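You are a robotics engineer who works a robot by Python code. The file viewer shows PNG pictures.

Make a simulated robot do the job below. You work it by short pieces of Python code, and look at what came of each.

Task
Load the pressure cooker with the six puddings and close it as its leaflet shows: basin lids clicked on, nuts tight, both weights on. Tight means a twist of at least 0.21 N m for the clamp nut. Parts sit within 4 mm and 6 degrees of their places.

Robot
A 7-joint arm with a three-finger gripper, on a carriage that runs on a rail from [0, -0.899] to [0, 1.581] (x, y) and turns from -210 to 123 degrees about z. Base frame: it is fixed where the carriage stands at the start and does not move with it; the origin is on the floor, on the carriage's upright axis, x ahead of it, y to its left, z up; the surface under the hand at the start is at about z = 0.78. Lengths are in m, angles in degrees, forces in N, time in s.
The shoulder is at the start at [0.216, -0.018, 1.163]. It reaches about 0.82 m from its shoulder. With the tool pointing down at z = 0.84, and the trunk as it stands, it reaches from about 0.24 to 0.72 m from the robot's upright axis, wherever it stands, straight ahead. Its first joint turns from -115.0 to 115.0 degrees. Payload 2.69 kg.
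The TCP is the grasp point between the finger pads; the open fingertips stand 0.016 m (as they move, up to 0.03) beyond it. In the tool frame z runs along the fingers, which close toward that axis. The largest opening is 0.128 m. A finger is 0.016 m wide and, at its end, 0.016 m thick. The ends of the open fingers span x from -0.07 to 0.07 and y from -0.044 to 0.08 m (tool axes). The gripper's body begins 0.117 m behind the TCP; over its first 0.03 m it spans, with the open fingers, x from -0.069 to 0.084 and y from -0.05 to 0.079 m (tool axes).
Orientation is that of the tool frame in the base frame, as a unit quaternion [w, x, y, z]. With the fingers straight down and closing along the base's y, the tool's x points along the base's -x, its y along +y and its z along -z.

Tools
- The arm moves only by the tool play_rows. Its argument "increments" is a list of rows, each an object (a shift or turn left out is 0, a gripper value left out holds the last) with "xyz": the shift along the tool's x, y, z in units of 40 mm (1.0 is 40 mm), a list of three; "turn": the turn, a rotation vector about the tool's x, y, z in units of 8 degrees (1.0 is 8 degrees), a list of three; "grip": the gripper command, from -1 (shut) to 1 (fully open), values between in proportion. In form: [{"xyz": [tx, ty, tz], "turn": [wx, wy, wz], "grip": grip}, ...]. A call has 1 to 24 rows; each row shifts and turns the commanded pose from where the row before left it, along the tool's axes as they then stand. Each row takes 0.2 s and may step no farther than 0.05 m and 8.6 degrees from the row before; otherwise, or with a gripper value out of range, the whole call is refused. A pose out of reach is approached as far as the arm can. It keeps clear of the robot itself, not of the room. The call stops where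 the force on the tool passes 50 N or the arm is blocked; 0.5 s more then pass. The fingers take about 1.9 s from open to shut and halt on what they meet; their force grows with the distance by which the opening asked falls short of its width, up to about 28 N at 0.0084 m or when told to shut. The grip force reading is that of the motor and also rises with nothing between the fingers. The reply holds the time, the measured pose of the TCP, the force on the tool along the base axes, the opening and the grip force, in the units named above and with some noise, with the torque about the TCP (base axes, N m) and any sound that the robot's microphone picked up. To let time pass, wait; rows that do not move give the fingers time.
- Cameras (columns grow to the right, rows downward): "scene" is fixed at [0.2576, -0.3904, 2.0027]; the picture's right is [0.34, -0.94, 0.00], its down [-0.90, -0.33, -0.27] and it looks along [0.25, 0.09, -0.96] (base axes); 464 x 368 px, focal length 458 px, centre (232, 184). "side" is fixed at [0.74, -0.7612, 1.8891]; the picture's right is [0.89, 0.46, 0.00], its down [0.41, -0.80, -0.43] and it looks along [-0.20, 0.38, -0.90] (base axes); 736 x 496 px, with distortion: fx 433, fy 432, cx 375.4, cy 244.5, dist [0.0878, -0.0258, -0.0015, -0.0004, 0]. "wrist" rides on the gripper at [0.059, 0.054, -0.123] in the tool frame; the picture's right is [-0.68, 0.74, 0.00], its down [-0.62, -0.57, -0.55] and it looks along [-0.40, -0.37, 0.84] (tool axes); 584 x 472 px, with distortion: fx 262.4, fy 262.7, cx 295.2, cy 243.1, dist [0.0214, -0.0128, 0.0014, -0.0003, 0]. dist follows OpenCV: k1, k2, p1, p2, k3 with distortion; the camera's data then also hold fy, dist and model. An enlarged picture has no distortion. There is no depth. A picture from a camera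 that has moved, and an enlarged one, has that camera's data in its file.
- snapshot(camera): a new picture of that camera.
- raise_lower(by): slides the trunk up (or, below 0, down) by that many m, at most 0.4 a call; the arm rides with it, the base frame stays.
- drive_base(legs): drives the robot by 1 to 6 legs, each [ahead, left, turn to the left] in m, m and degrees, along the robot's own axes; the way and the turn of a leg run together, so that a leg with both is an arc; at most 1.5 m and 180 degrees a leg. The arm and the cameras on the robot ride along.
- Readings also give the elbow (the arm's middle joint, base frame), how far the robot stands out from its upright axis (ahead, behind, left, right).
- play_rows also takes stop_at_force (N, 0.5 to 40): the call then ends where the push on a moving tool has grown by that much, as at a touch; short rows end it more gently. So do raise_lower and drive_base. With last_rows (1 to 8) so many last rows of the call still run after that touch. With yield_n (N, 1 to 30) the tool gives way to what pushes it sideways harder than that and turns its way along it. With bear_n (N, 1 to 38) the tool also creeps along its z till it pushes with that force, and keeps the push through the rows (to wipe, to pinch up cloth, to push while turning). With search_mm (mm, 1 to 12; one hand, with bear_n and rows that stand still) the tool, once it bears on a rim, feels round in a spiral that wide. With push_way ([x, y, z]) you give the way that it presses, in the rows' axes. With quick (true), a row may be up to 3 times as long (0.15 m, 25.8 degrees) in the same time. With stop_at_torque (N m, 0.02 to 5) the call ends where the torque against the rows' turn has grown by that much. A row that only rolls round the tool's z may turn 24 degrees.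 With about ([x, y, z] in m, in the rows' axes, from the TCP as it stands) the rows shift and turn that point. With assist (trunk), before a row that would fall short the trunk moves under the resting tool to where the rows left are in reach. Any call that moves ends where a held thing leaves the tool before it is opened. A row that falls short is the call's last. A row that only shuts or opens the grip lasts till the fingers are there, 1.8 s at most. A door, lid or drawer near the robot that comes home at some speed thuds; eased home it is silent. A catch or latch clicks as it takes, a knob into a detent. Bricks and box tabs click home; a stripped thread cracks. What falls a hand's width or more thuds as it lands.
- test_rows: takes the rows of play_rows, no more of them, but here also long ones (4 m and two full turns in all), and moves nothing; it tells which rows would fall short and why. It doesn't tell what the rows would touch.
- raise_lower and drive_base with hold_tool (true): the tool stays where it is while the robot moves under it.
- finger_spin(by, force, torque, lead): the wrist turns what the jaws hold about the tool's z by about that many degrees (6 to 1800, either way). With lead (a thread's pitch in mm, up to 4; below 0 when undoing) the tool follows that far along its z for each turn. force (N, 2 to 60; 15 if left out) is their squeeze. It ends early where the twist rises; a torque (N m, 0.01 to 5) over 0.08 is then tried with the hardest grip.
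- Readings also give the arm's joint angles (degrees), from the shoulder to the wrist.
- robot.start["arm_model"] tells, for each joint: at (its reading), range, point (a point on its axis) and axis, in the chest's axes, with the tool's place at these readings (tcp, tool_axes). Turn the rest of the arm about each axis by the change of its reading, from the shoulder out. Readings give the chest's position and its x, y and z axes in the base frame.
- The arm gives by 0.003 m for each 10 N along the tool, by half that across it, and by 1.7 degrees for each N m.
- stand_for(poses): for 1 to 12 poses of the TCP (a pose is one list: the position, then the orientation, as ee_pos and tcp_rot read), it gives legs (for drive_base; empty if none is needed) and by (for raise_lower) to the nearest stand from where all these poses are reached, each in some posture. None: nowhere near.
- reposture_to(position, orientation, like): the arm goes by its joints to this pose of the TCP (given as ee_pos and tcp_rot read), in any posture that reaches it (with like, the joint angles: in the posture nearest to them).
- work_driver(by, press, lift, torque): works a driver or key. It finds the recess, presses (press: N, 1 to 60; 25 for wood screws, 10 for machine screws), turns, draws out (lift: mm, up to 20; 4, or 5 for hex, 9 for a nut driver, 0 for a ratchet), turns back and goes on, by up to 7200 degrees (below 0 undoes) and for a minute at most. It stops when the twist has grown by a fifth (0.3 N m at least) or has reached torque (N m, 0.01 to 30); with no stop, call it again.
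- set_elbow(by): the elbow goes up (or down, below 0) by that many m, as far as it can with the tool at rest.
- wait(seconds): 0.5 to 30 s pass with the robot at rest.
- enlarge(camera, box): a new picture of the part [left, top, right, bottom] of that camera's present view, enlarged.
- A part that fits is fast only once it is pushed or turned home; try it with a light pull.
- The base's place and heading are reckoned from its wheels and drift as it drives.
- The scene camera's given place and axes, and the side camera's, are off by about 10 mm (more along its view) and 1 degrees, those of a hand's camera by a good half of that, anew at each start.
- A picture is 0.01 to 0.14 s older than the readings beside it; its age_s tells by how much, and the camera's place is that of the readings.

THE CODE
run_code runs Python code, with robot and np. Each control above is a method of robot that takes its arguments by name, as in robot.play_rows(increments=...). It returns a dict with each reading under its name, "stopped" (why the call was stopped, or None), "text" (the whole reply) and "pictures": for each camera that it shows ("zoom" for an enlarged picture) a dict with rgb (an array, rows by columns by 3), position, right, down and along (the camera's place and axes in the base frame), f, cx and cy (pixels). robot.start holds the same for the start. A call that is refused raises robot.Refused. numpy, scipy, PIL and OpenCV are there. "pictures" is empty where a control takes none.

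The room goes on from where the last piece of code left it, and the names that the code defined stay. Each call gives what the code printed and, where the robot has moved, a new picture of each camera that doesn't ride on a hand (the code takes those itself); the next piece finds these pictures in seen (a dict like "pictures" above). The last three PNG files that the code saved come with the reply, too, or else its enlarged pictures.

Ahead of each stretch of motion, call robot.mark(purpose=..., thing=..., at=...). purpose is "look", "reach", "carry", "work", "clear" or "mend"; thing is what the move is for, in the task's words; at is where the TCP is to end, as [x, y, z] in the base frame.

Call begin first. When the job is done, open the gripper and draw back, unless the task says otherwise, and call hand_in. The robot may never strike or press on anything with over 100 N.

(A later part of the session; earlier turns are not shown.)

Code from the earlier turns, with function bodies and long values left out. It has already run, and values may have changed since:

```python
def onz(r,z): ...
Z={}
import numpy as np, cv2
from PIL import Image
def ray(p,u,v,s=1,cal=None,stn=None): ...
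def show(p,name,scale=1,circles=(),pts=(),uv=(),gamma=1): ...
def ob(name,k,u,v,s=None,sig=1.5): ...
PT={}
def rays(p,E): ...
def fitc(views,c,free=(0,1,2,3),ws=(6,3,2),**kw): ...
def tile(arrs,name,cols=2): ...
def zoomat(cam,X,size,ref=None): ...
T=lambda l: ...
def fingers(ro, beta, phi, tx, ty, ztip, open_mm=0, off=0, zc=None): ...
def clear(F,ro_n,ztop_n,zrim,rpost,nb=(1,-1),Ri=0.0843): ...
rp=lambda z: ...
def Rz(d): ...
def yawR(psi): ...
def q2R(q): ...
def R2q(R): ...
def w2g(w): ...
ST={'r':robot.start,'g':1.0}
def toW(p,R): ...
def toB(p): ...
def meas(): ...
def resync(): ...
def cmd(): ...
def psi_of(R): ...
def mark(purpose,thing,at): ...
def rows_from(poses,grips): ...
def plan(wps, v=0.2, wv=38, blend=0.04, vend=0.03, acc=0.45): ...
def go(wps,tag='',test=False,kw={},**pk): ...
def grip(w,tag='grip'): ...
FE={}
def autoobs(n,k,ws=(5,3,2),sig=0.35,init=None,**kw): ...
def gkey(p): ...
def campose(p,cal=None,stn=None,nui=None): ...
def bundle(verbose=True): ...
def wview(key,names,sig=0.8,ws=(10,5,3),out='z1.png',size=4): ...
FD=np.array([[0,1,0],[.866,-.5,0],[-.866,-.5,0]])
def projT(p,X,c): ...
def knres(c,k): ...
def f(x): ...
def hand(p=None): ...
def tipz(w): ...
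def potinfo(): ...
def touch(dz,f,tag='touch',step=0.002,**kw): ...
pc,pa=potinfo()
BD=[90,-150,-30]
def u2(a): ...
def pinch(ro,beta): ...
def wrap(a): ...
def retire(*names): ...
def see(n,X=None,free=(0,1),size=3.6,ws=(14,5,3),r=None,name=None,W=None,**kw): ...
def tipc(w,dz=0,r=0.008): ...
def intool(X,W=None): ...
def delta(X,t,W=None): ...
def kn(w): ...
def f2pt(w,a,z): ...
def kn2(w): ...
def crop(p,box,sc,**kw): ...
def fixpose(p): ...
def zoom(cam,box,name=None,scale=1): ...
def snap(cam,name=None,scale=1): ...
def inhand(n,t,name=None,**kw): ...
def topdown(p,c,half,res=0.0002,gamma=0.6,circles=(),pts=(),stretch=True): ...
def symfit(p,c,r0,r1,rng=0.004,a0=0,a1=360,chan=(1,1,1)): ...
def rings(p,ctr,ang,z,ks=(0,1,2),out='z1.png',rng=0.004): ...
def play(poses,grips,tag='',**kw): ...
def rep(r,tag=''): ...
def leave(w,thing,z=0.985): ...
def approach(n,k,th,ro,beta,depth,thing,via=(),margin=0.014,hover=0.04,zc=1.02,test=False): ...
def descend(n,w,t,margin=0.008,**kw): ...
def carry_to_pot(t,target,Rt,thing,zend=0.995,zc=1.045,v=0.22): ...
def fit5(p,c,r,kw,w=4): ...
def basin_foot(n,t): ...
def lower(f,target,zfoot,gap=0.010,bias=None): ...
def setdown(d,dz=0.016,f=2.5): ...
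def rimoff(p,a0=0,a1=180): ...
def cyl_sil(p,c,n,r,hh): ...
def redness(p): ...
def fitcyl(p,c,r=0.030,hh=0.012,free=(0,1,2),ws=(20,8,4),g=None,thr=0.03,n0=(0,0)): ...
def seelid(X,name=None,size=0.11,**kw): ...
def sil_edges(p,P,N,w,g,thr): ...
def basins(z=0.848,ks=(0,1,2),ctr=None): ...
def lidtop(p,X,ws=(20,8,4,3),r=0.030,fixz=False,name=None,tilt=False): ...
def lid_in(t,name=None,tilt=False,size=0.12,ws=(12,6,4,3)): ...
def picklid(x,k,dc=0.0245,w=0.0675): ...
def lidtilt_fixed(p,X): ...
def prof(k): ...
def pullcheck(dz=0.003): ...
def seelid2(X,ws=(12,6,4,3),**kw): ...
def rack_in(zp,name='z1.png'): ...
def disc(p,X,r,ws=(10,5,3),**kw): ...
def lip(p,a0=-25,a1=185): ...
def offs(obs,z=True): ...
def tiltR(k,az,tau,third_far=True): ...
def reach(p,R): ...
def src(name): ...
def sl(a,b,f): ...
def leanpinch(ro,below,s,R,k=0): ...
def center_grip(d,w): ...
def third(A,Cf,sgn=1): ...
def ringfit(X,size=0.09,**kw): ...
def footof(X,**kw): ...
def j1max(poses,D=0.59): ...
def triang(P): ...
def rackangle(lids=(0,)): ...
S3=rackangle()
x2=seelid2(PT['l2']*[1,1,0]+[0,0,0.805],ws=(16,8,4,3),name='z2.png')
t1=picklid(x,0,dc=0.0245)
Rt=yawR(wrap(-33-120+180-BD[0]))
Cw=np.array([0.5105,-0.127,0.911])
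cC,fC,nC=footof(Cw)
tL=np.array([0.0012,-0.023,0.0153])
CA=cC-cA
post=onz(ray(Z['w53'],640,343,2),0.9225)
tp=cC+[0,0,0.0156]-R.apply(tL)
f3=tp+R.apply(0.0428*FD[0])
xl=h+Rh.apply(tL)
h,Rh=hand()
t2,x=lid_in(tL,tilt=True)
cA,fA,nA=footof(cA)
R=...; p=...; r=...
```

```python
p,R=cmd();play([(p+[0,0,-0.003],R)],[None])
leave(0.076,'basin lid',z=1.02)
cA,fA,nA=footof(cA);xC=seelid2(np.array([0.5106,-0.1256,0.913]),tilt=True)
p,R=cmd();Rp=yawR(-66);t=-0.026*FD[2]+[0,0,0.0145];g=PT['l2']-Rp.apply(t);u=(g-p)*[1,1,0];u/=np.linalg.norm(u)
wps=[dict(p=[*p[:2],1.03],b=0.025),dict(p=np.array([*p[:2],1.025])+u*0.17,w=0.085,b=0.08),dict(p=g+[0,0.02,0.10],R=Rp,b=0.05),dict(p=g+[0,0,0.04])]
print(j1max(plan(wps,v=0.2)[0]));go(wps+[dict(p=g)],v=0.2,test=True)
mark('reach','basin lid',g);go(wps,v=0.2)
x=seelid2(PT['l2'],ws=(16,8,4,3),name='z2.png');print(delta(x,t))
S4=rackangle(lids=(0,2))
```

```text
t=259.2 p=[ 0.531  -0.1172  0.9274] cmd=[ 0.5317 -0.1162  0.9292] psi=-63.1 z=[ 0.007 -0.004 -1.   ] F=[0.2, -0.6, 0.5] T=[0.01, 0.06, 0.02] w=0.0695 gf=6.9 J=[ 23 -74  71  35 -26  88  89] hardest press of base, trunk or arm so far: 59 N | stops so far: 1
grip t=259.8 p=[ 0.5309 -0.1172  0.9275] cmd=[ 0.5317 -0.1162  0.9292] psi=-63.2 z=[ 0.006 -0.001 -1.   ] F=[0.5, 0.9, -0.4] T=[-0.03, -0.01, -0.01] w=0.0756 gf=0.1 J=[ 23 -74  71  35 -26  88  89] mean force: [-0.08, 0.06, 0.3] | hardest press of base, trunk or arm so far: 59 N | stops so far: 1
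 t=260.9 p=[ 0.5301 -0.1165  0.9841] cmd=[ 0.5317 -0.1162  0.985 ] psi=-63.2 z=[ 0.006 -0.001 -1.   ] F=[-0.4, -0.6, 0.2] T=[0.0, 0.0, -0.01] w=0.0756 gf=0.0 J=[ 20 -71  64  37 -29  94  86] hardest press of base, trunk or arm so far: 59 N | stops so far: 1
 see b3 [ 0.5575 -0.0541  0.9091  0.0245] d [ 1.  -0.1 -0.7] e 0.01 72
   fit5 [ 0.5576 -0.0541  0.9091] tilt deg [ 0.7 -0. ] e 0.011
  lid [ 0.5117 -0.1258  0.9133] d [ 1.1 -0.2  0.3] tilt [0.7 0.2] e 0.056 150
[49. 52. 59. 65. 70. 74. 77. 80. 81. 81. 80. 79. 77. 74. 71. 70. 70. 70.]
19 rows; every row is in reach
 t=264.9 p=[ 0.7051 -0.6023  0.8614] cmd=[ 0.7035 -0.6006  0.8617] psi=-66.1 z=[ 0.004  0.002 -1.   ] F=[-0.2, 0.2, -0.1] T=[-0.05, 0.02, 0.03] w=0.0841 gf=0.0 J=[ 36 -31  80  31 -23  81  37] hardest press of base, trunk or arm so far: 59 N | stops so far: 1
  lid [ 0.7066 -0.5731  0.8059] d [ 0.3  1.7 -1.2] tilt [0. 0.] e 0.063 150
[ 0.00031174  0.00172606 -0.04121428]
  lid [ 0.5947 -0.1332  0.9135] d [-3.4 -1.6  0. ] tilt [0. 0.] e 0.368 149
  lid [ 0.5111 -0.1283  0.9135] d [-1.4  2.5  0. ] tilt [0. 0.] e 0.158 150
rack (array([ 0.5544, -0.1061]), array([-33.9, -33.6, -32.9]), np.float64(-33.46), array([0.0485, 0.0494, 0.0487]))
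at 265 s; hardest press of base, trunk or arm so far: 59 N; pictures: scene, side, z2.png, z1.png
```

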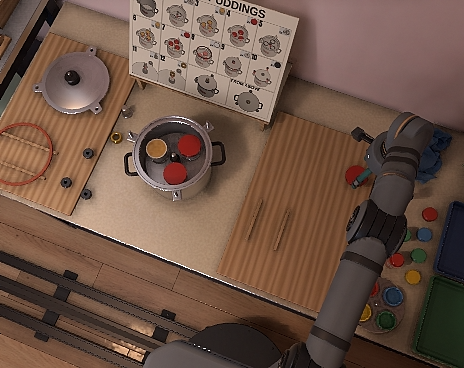

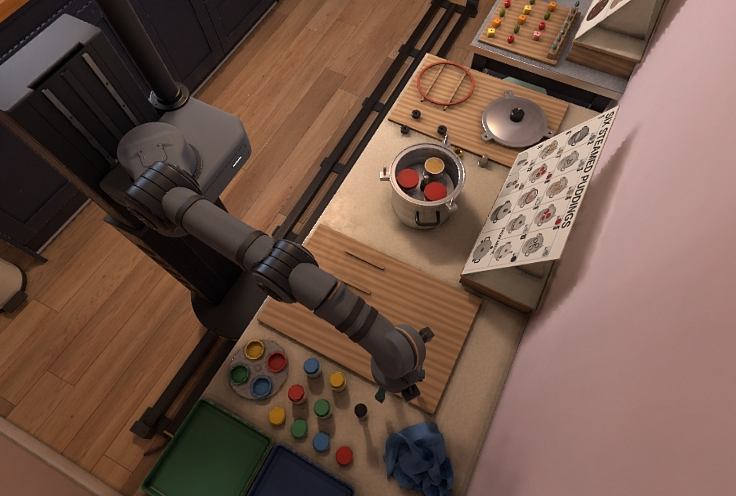

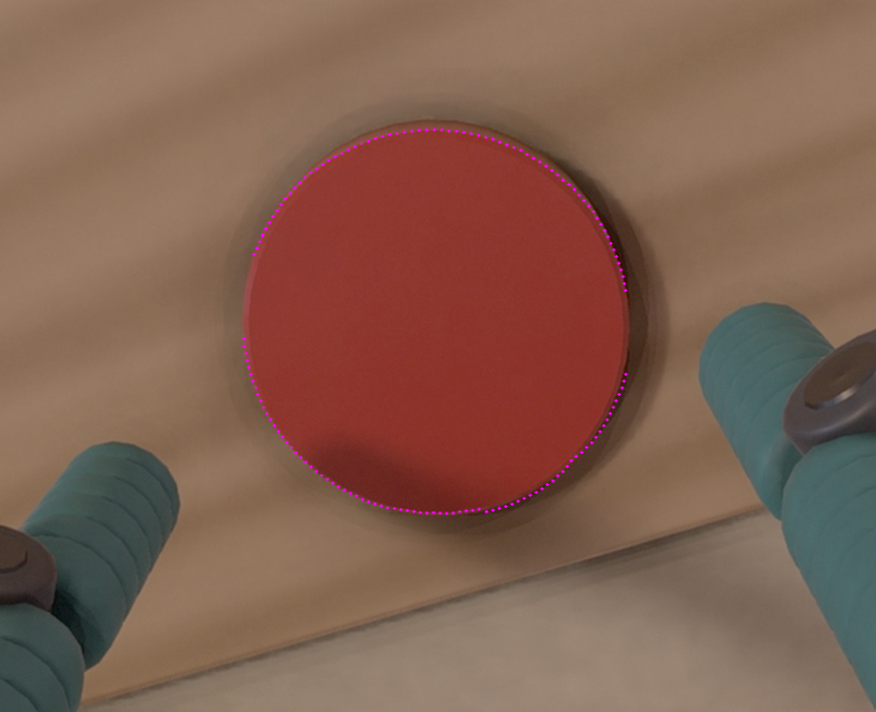

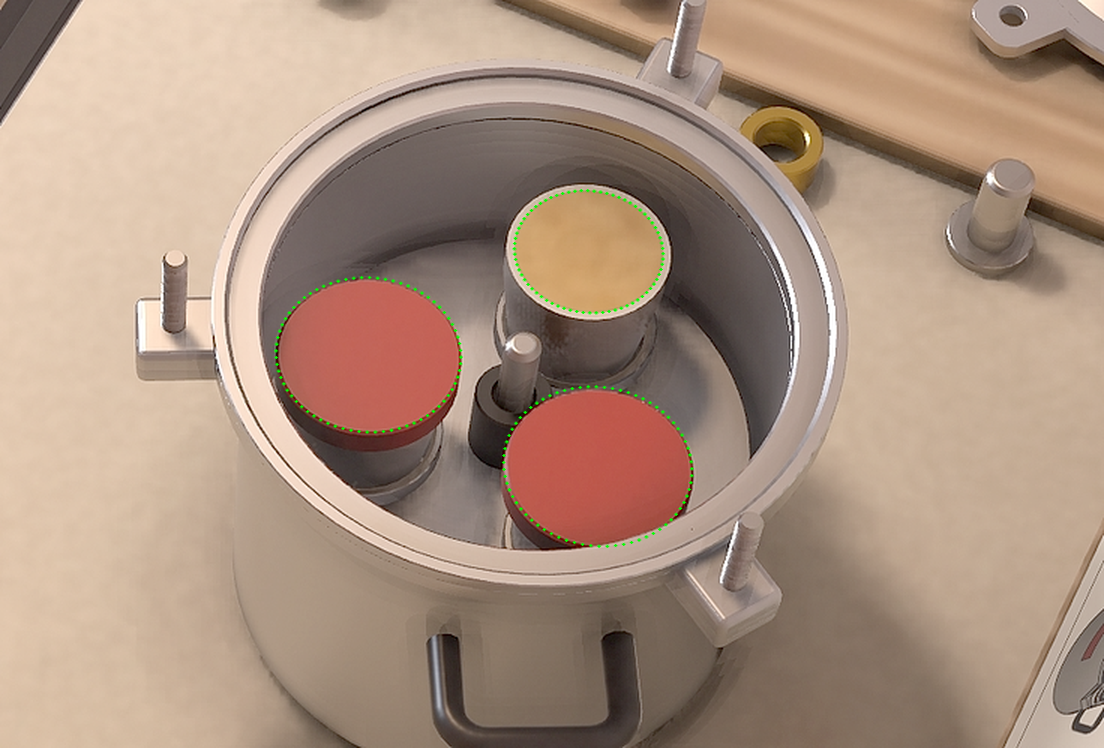

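```python
AC=cA-xC
t1=picklid(x,2,dc=0.026,w=0.0665);retire('l2')
assert ST['r']['gripper_force']>3
Rt=yawR(wrap(-33.5+120+180-BD[2]));Aw=cA.copy()
carry_to_pot(t1,Aw,Rt,'basin lid',zend=0.985,zc=1.025,v=0.2)
t2,x=lid_in(t1,tilt=True)
Z['w55']=snap('wrist');show(Z['w55'],'z1.png',2,circles=[[*Aw,0.0245]],gamma=0.6)
xC2=seelid2(xC,tilt=True);print('A from C',(xC2+AC).round(4))
```

```text
t=266.0 p=[ 0.7052 -0.5993  0.8257] cmd=[ 0.7038 -0.5989  0.8254] psi=-66.1 z=[ 0.004  0.002 -1.   ] F=[0.4, 0.4, -0.2] T=[0.02, -0.01, 0.02] w=0.0783 gf=0.1 J=[ 35 -29  86  28 -22  78  38] hardest press of base, trunk or arm so far: 59 N | stops so far: 1
  lid [ 0.707  -0.5744  0.8049] d [ 0.5 -1.3 -1.1] tilt [0. 0.] e 0.073 135
   in tool [0.0211 0.0129 0.0206] dc 0.0248
touch t=267.6 p=[ 0.7045 -0.6019  0.821 ] cmd=[ 0.7043 -0.6002  0.8207] psi=-66.1 z=[ 0.004  0.002 -1.   ] F=[-0.9, 0.6, 0.2] T=[0.02, 0.02, -0.01] w=0.0783 gf=0.1 J=[ 34 -28  87  27 -22  78  38] hardest press of base, trunk or arm so far: 59 N | stops so far: 1 | stopped in row 5: the force on the tool changed by as much as was asked; the commanded pose now lies on the row's line, as far along as the tool got
grip t=268.6 p=[ 0.7047 -0.6012  0.8209] cmd=[ 0.7043 -0.6002  0.8207] psi=-66.1 z=[ 0.003 -0.002 -1.   ] F=[-1.1, -0.8, 3.5] T=[0.09, 0.07, 0.03] w=0.0709 gf=10.8 J=[ 34 -28  87  27 -22  78  38] mean force: [-0.7, -0.07, 1.77] | hardest press of base, trunk or arm so far: 59 N | stops so far: 1
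  lid [ 0.7067 -0.5743  0.806 ] d [-0.3  0.1 -0.3] tilt [-0.7 -1.2] e 0.059 135
   in tool [0.0227 0.0128 0.0148] dc 0.0261
 t=273.3 p=[ 0.5552 -0.0784  0.9846] cmd=[ 0.5563 -0.0801  0.985 ] psi=-63.5 z=[ 0.004  0.002 -1.   ] F=[-0.5, -0.2, -0.3] T=[-0.02, 0.0, 0.0] w=0.0709 gf=10.8 J=[  4 -53  67  30 -30  98  82] hardest press of base, trunk or arm so far: 59 N | stops so far: 1
  lid [ 0.5574 -0.0542  0.9695] d [-0.2 -0.2 -0.7] tilt [-0.3 -0.1] e 0.076 115
   in tool [0.0227 0.0125 0.0155] dc 0.0259
  lid [ 0.5113 -0.127   0.9148] d [-0.4 -1.2  1.5] tilt [0.8 0.7] e 0.075 140
A from C [ 0.5571 -0.0553  0.9106]
at 273 s; hardest press of base, trunk or arm so far: 59 N; pictures: scene, side, z2.png, z1.png
```

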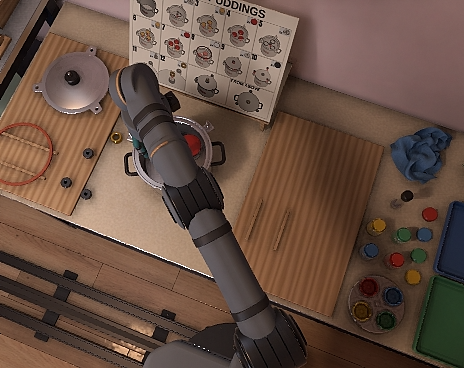

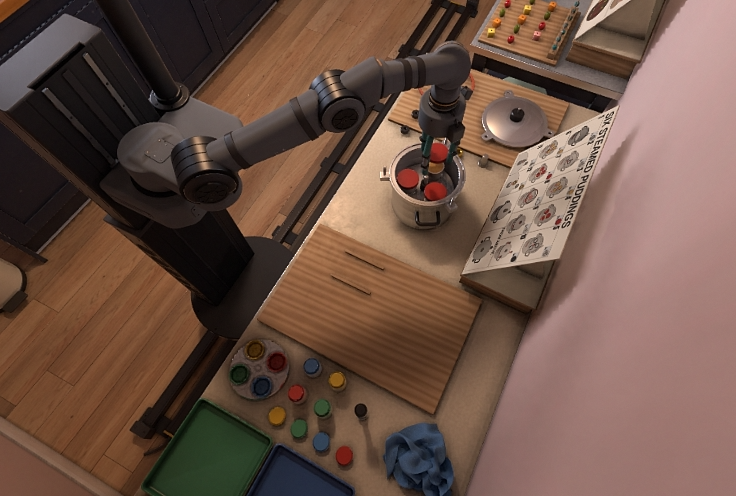

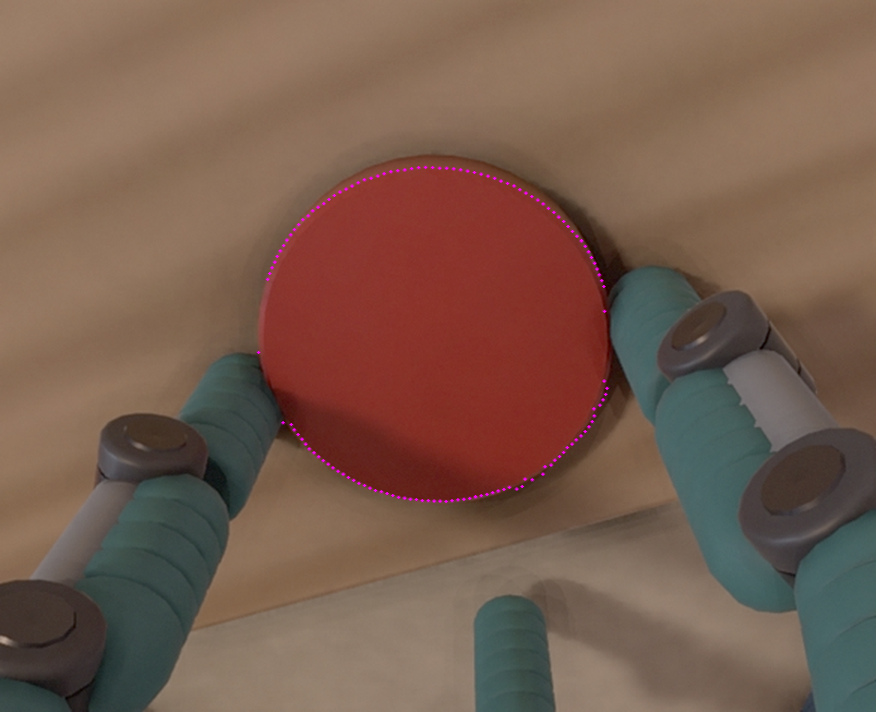

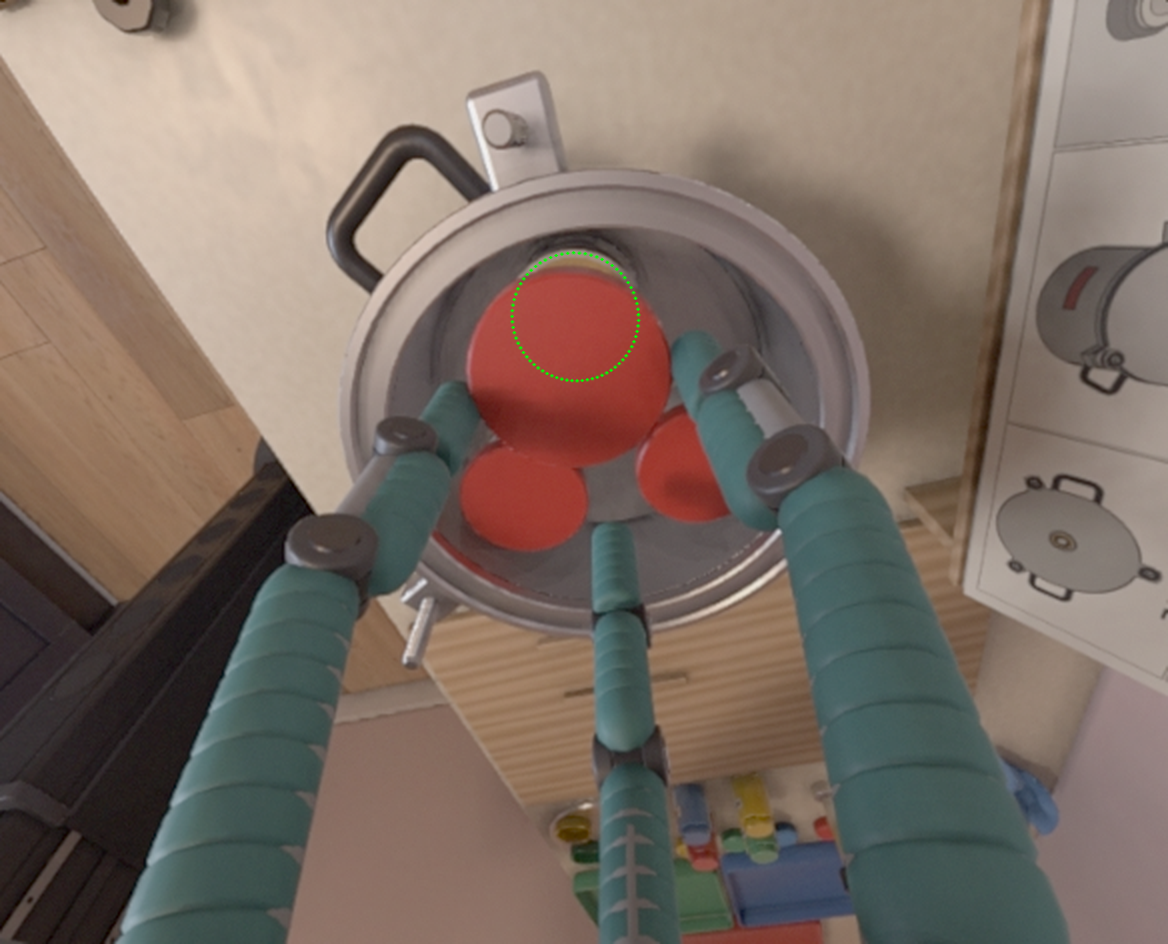

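```python
tL=np.array([0.0227,0.0126,0.0153]);p,R=cmd();Aw=xC2+AC
q=zoom('wrist',[245,100,335,175]);c,e,E=fitc([(q,dict(a0=50,a1=130))],[*Aw,0.0245],free=(0,1),ws=(8,4,3),**FE['b1']['kw']);print('arc',c.round(4),e,len(E[0]))
tp=Aw+[0,0,0.0156]-R.apply(tL)
go([dict(p=[*tp[:2],p[2]-0.018],b=0.005),dict(p=tp)],v=0.1)
t2,x=lid_in(tL);h,Rh=hand();xl=h+Rh.apply(tL);print('lid by tL',xl.round(4))
xC3=seelid2(xC2,tilt=True,name='z2.png');print('A',(xC3+AC).round(4))
Z['d55']=zoom('side',[385,135,475,225]);show(Z['d55'],'z1.png',1.5,gamma=0.6)
xs=lidtop(Z['d55'],np.array([*S4[1][:2],0.9266]),ws=(12,6,4,3),fixz=True)
```

```text
arc [ 0.5574 -0.0556  0.9106  0.0245] 0.015171348333491846 59
 t=274.3 p=[ 0.5553 -0.0819  0.9385] cmd=[ 0.556  -0.0812  0.9415] psi=-63.5 z=[ 0.003  0.001 -1.   ] F=[-0.2, 0.0, -0.6] T=[0.01, 0.02, -0.01] w=0.0709 gf=10.8 J=[  7 -56  72  30 -28  93  85] hardest press of base, trunk or arm so far: 59 N | stops so far: 1
  lid [ 0.5572 -0.0552  0.9272] d [0.1 0.1 1. ] tilt [0. 0.] e 0.087 131
   in tool [0.0227 0.0127 0.0143] dc 0.026
lid by tL [ 0.5571 -0.0553  0.9262]
  lid [ 0.5117 -0.1262  0.915 ] d [0.4 0.8 0.2] tilt [0.7 0.9] e 0.069 140
A [ 0.5575 -0.0545  0.9108]
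  lid [ 0.5562 -0.0586  0.9266] d [-1.3 -1.8  0. ] tilt [0. 0.] e 0.154 86
at 274 s; hardest press of base, trunk or arm so far: 59 N; pictures: scene, side, z2.png, z1.png
```

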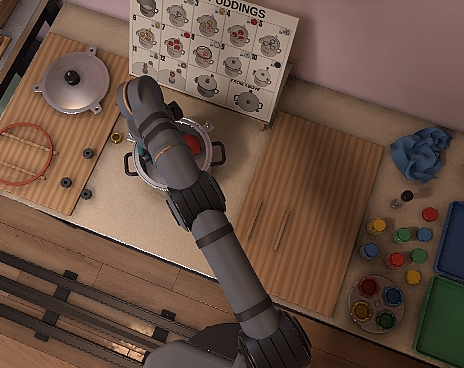

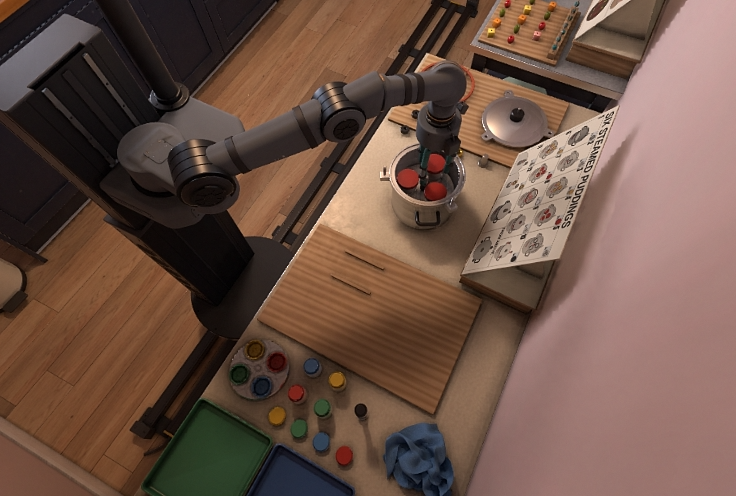

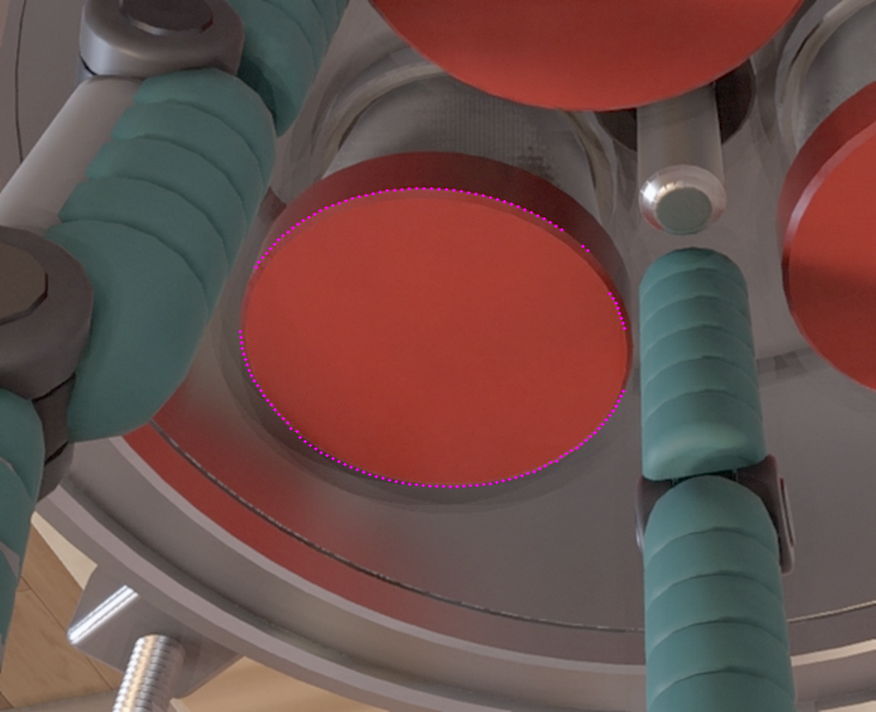

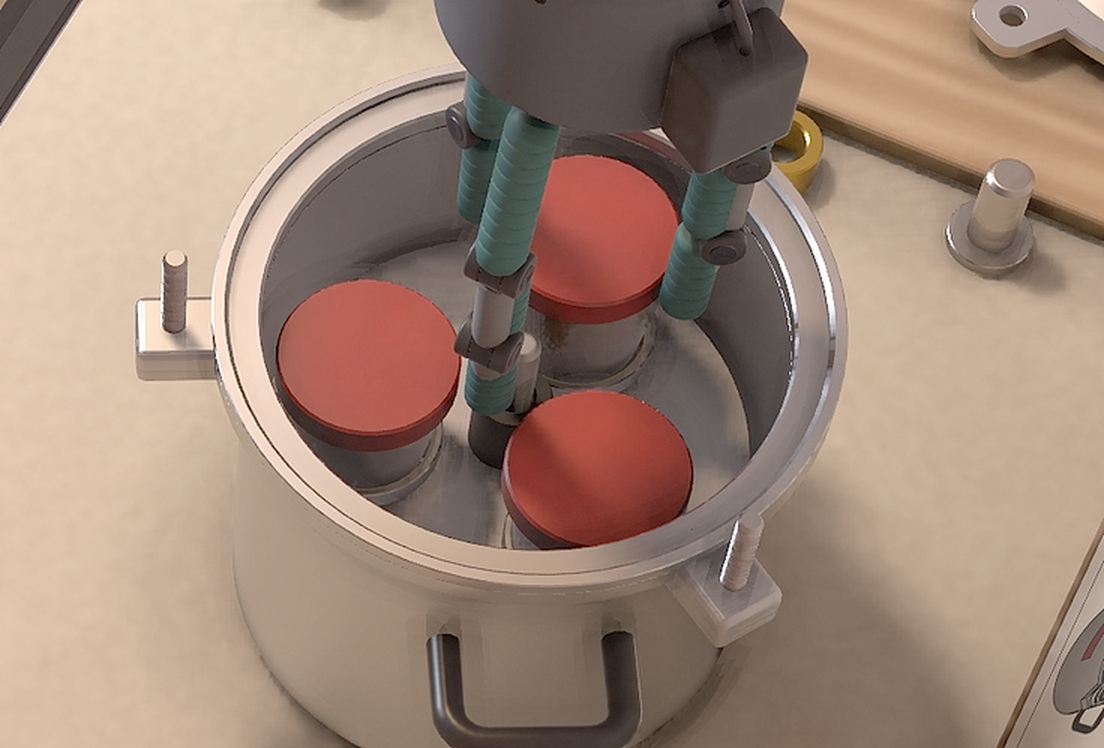

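```python
r=setdown([0.0007,0.0009],dz=0.0201,f=5)
h,Rh=hand();print('lid by tL',(h+Rh.apply(tL)).round(4));t2,x=lid_in(tL,tilt=True)
if 'snap' in r['text']:
    p,R=cmd();r=pullcheck(0.0035)
Z['d56']=zoom('side',[385,135,475,225]);show(Z['d56'],'z1.png',1.5,gamma=0.6)
```

```text
touch t=276.6 p=[ 0.556  -0.0796  0.9274] cmd=[ 0.5567 -0.0803  0.9304] psi=-63.5 z=[ 0.006  0.001 -1.   ] F=[-0.6, 0.4, 0.4] T=[0.05, 0.0, 0.03] w=0.0706 gf=9.8 J=[  6 -56  74  29 -27  91  86] heard: snap | hardest press of base, trunk or arm so far: 59 N | stops so far: 1 | stopped in row 9: the force on the tool changed by as much as was asked; the commanded pose now lies on the row's line, as far along as the tool got
lid by tL [ 0.5578 -0.0544  0.9151]
  lid [ 0.5578 -0.0542  0.9144] d [-0.1  0.2 -0.7] tilt [0.4 3.3] e 0.075 130
   in tool [0.0229 0.0126 0.016 ] dc 0.0262
pull t=277.4 p=[ 0.5561 -0.0794  0.9285] cmd=[ 0.5567 -0.0803  0.9339] psi=-63.5 z=[ 0.002 -0.001 -1.   ] F=[-0.9, -0.2, 0.5] T=[-0.02, 0.0, -0.03] w=0.0706 gf=9.8 J=[  6 -55  74  30 -27  92  86] mean force: [-0.17, 0.14, -0.76] | hardest press of base, trunk or arm so far: 59 N | stops so far: 1
at 277 s; hardest press of base, trunk or arm so far: 59 N; pictures: scene, side, z1.png
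```

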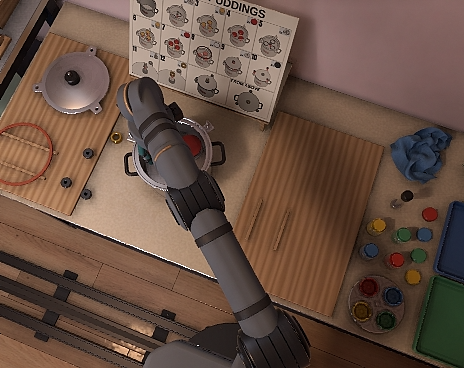

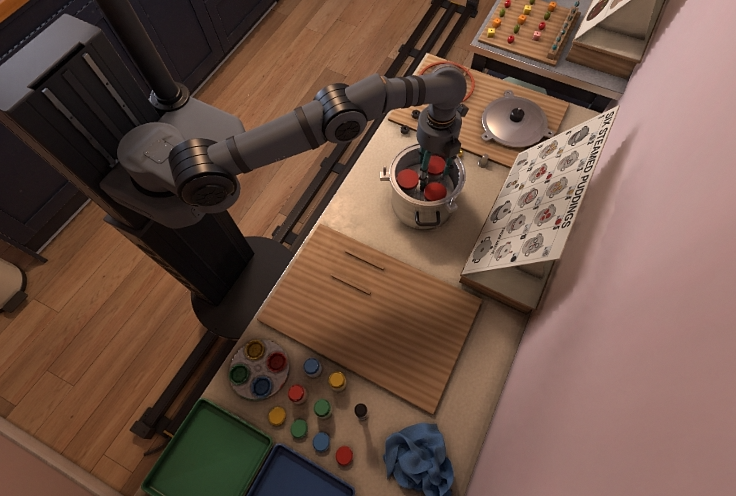

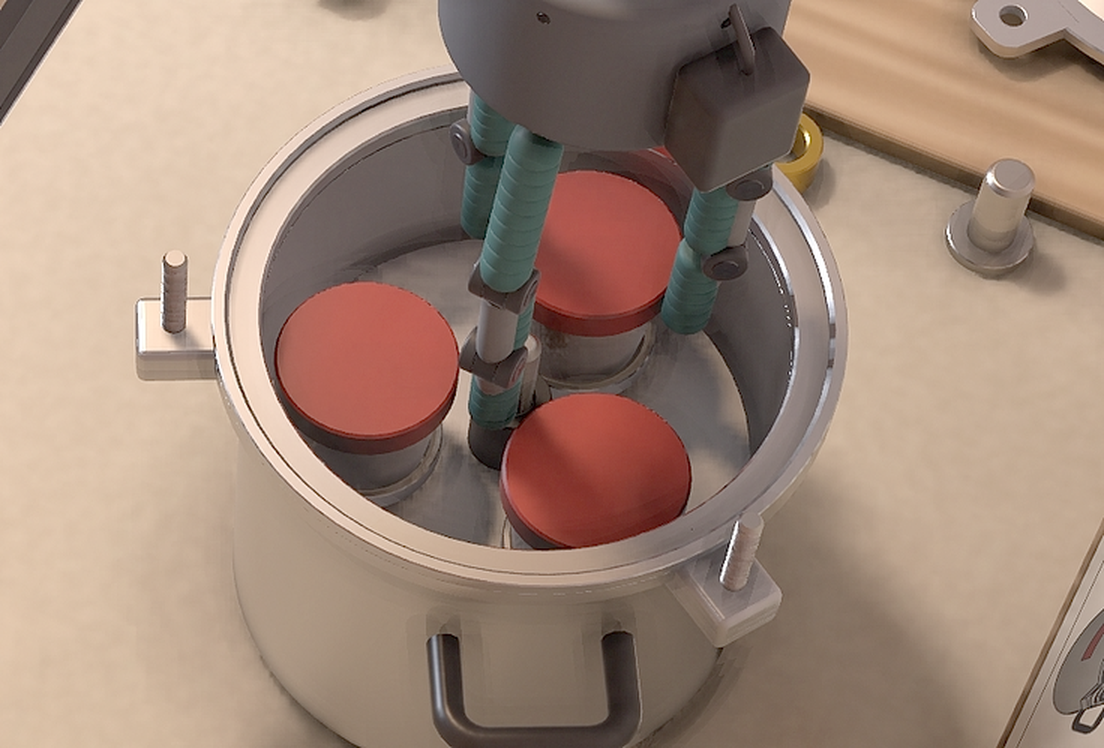

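```python
t2,x=lid_in(tL,tilt=True)
p,R=cmd();play([(p+[0,0,-0.003],R)],[None])
leave(0.077,'basin lid',z=1.02)
A=[];LX={}
for k,X in((1,[0.5578,-0.0545,0.9145]),(2,[0.5115,-0.1262,0.9145]),(0,[0.596,-0.130,0.9145])):
    LX[k]=seelid2(np.array(X),tilt=True);A.append(ST['img'][::2,::2])
tile(A,'z2.png',3)
S5=rackangle(lids=(0,1,2))
```

```text
lid [ 0.5578 -0.0541  0.918 ] d [-0.   0.3 -0.6] tilt [0.3 3. ] e 0.071 138
   in tool [0.023  0.0127 0.0159] dc 0.0262
 t=277.9 p=[ 0.5559 -0.0805  0.9279] cmd=[ 0.5567 -0.0803  0.9309] psi=-63.5 z=[ 0.003  0.001 -1.   ] F=[-0.6, -0.3, -0.3] T=[0.07, -0.04, 0.04] w=0.0706 gf=9.5 J=[  6 -56  74  30 -27  91  86] hardest press of base, trunk or arm so far: 59 N | stops so far: 1
grip t=278.4 p=[ 0.5568 -0.0804  0.9263] cmd=[ 0.5567 -0.0803  0.9309] psi=-63.5 z=[ 0.001  0.002 -1.   ] F=[-0.5, -0.1, 0.2] T=[0.01, 0.0, 0.02] w=0.0771 gf=0.2 J=[  6 -56  74  30 -27  91  86] mean force: [0.37, -0.33, 0.07] | hardest press of base, trunk or arm so far: 59 N | stops so far: 1
 t=279.6 p=[ 0.5569 -0.0787  0.9812] cmd=[ 0.5567 -0.0803  0.985 ] psi=-63.5 z=[ 0.001  0.002 -1.   ] F=[-0.3, -0.3, -0.6] T=[-0.05, 0.0, 0.0] w=0.0771 gf=0.1 J=[  3 -52  67  32 -30  98  83] hardest press of base, trunk or arm so far: 59 N | stops so far: 1
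  lid [ 0.5578 -0.0562  0.9168] d [-0.  -1.7  2.3] tilt [0.5 0.4] e 0.05 146
  lid [ 0.5111 -0.1278  0.9169] d [-0.4 -1.6  2.4] tilt [0.5 0.5] e 0.06 145
  lid [ 0.5946 -0.1331  0.9171] d [-1.4 -3.1  2.6] tilt [ 0.4 -0.2] e 0.006 87
  lid [ 0.5947 -0.1338  0.9135] d [-3.4 -2.2  0. ] tilt [0. 0.] e 0.336 148
  lid [ 0.5578 -0.0558  0.9135] d [1.8 1.3 0. ] tilt [0. 0.] e 0.155 108
  lid [ 0.5111 -0.1286  0.9135] d [-1.4  2.2  0. ] tilt [0. 0.] e 0.153 150
rack (array([ 0.5545, -0.106 ]), array([-34.6, -33.7, -32.6]), np.float64(-33.63), array([0.0488, 0.0504, 0.0489]))
at 280 s; hardest press of base, trunk or arm so far: 59 N; pictures: scene, side, z2.png, z1.png
```

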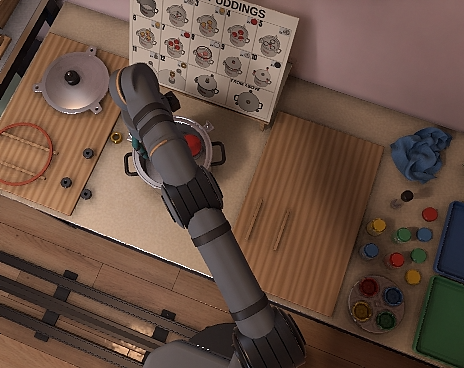

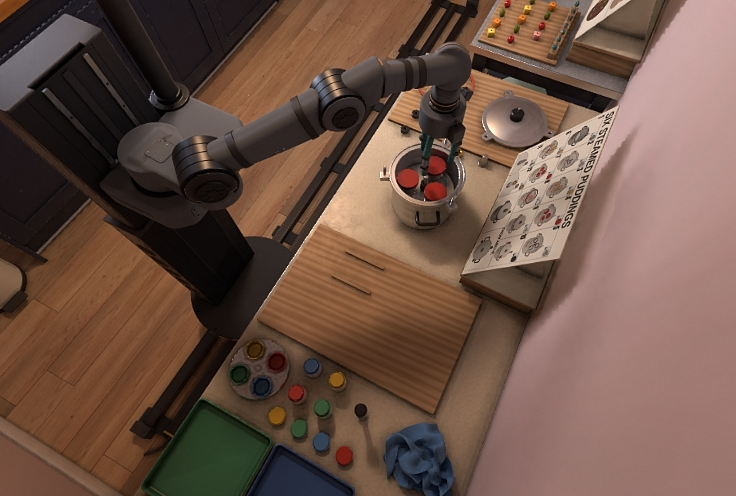

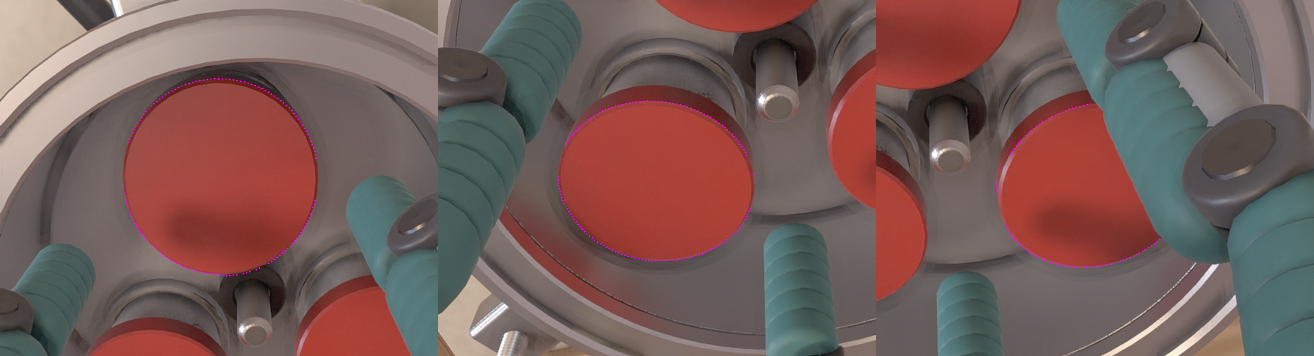

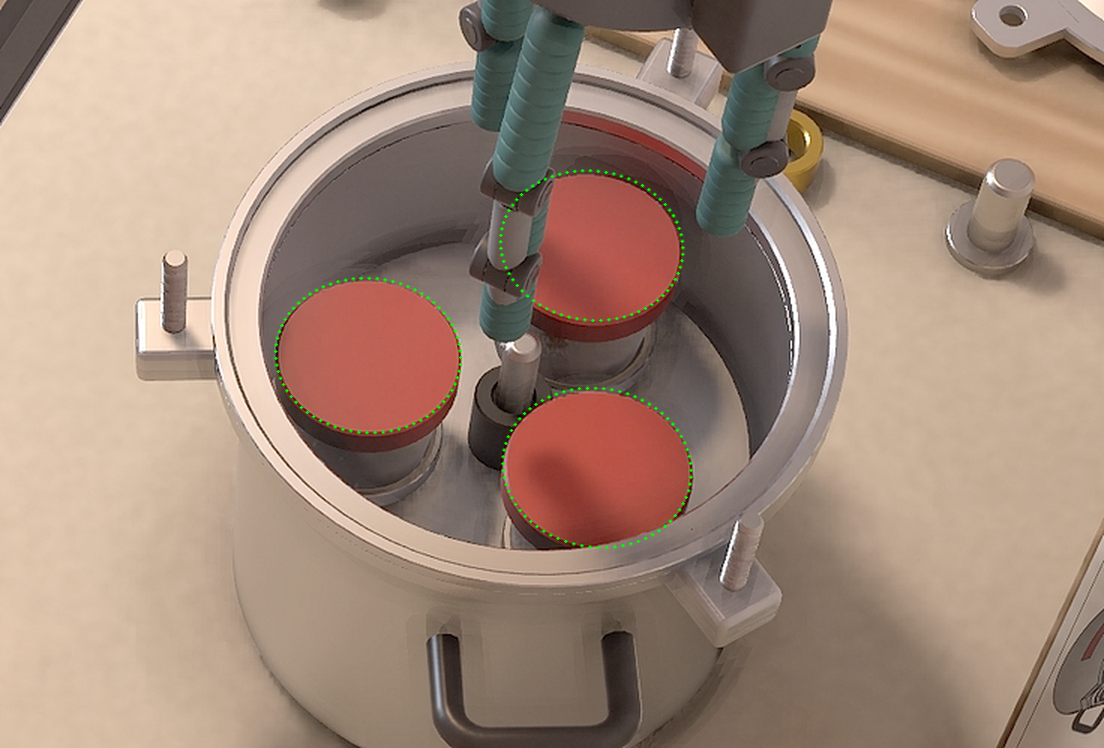

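```python
Z['dg']=zoom('side',[405,50,490,115]);Z['sg']=zoom('scene',[0,110,105,210]);Z['wr']=zoom('wrist',[160,20,450,330])
G0=np.array([0.44,0.27,0.805,0.089])
show(Z['dg'],'z1.png',1.5,circles=[G0],gamma=0.8);show(Z['sg'],'z2.png',1.8,circles=[G0],gamma=0.8)
q=zoom('scene',[180,32,232,75]);show(q,'z3.png',1.8)
```

```text
at 280 s; hardest press of base, trunk or arm so far: 59 N; pictures: z1.png, z2.png, z3.png
```

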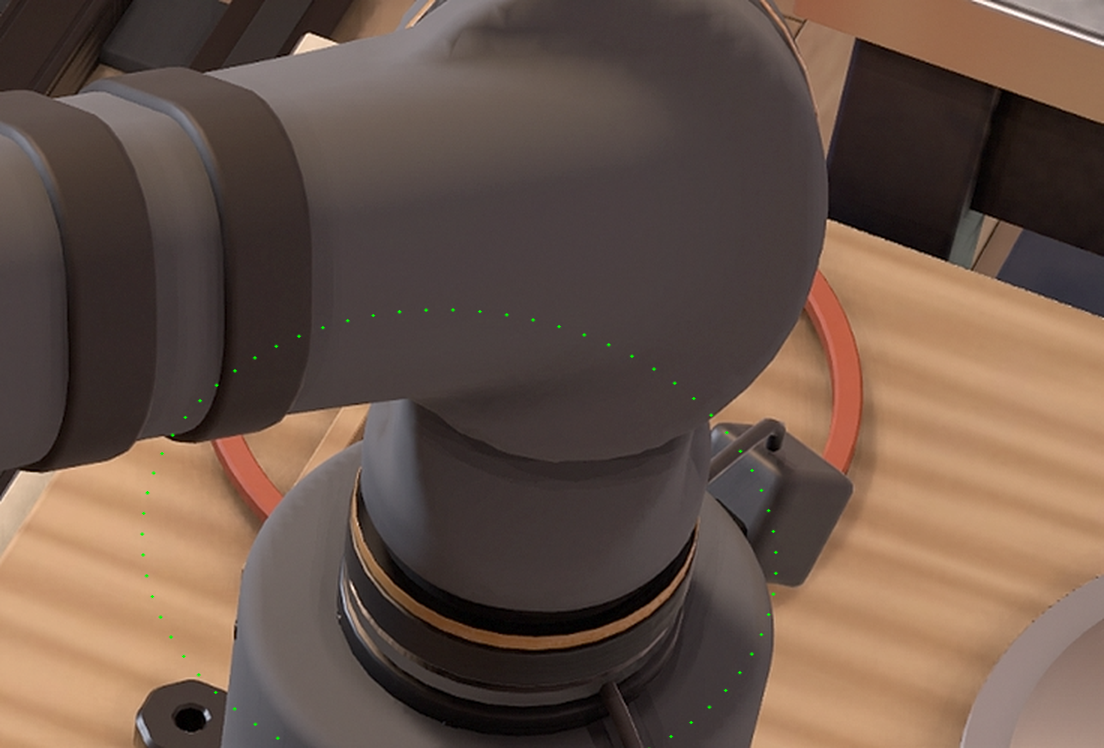

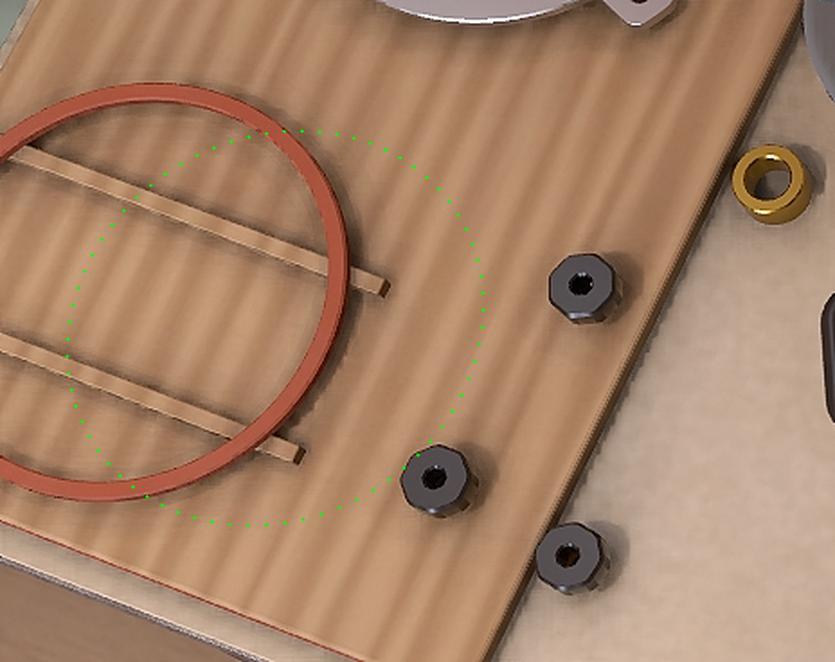

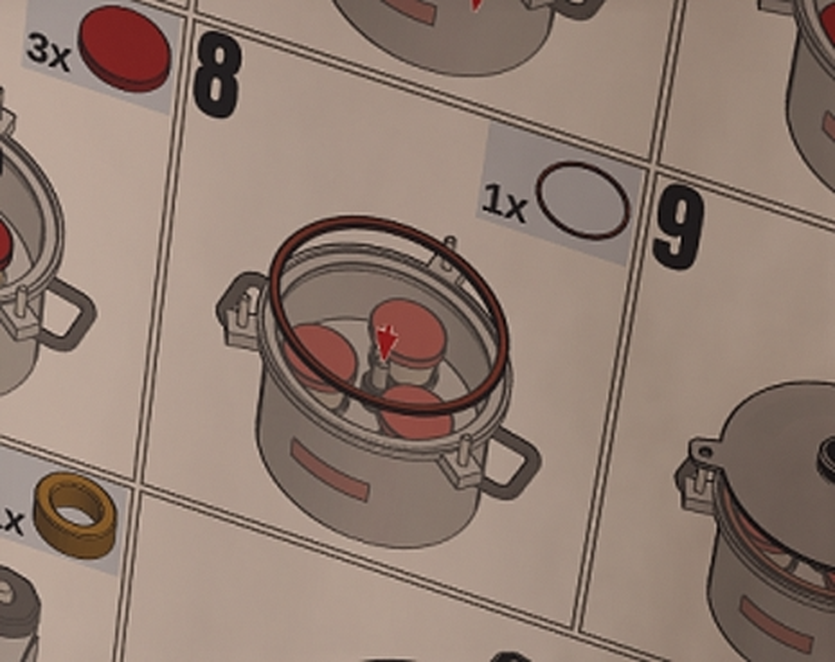

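```python
print([k for k in Z])
kwg=dict(chan=[1,-1.6,0])
X0=onz(ray(Z['sg'],132,291,1.8),0.805);print(X0)
for sg,r0 in((-1,0.094),(1,0.086)):
    c,e,E=fitc([(Z['sg'],)],[*X0,r0],free=(0,1,3),ws=(6,4,3),sign=sg,**kwg);print(c.round(4),e,len(E[0]))
    if sg==-1: Go=c
c,e,E=fitc([(Z['sg'],),(Z['L4'],dict(a0=-130,a1=20))],Go,free=(0,1,2,3),ws=(14,6,4,3),sign=-1,**kwg);print(c.round(4),e,[len(x) for x in E])
print('sticks',[onz(ray(Z['sg'],u,v,1.8),0.80).round(4) for u,v in((383,283),(15,150),(297,450),(3,340))])
a=topdown(Z['wr'],[pc[0],pc[1],0.933],0.125,res=0.00025,gamma=0.7);Image.fromarray(a).save('z2.png')
show(Z['L4'],'z1.png',1.5,circles=[c])
```

```text
['s_pot', 's_r1', 's_r2', 'd_pot', 'd_r', 'd_lid', 's_b1', 's_b2', 'd_b', 's_lid', 'w_pot', 'w_lid', 'd_g', 's_g', 'w0', 'w1', 'w1_b1', 'w1_b3', 'w1_b4', 'w1_b6', 'w1_l1', 'w1_l2', 'w1_l3', 'w1_l4', 'w1_rk1', 'w1_rk2', 'w1_s', 'w1_p', 'w1_h', 'w2', 'w2_rk1', 'w2_rk2', 'w2_b1', 'w2_b2', 'w2_b3', 'w2_b4', 'w2_b5', 'w2_l1', 'w2_l2', 'w2_l3', 'w2_l4', 'w2_p', 'w3', 'w3_r', 'w3_p', 'd_r2', 'w4', 'w4_r', 'w4_p', 'w5_p', 'w6_p', 'w6', 'w6_r', 'w7', 'd7', 'w7studA', 'w7studB', 'w7studC', 'w7_p', 'w7_r', 'w7_b1', 'w7_b2', 'w7_b6', 'w7_l1', 'w7_l6', 'w8', 'w8_r', 'w8_o', 'd9', 'q10', 'd10', 's10', 'c1', 'c2', 'c3', 's11', 'd11', 'w11', 'w12', 'w13', 'w14', 'w15', 'w16', 'd16', 'w17', 's18', 'w19', 'w20', 'd21', 'd22', 's23', 'w24', 'w25', 'd25', 'd26', 'd27', 'd28', 's29', 'w30', 'w30p', 'w30o', 'w31', 'w31h', 'w31r', 's32', 'd32', 'w33', 'w33b', 'w33c', 'w34', 'w35', 'wb3', 'w40', 'w41', 'w42', 'd42', 'wb1', 'w43', 'd43', 'w44', 'd44', 'wb2', 'w45', 'd45', 'L1', 'L2', 'L3', 'L4', 'd46', 'd47', 'd48', 'wl1', 'd49', 'd50', 'w50', 'd51', 'd52', 'w53', 'd53', 'd54', 'w55', 'd55', 'd56', 'dg', 'sg', 'wr']
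[0.43147746 0.33488425 0.805     ]
[0.4317 0.3376 0.805  0.0957] 0.20263970186018554 49
[0.4319 0.3375 0.805  0.0861] 0.23807012421170337 50
[0.4314 0.3365 0.8069 0.0956] 0.2376583282896194 [49, 25]
sticks [array([0.4741, 0.2377, 0.8   ]), array([0.4719, 0.4172, 0.8   ]), array([0.3937, 0.2378, 0.8   ]), array([0.3926, 0.3795, 0.8   ])]
at 280 s; hardest press of base, trunk or arm so far: 59 N; pictures: z2.png, z1.png
```

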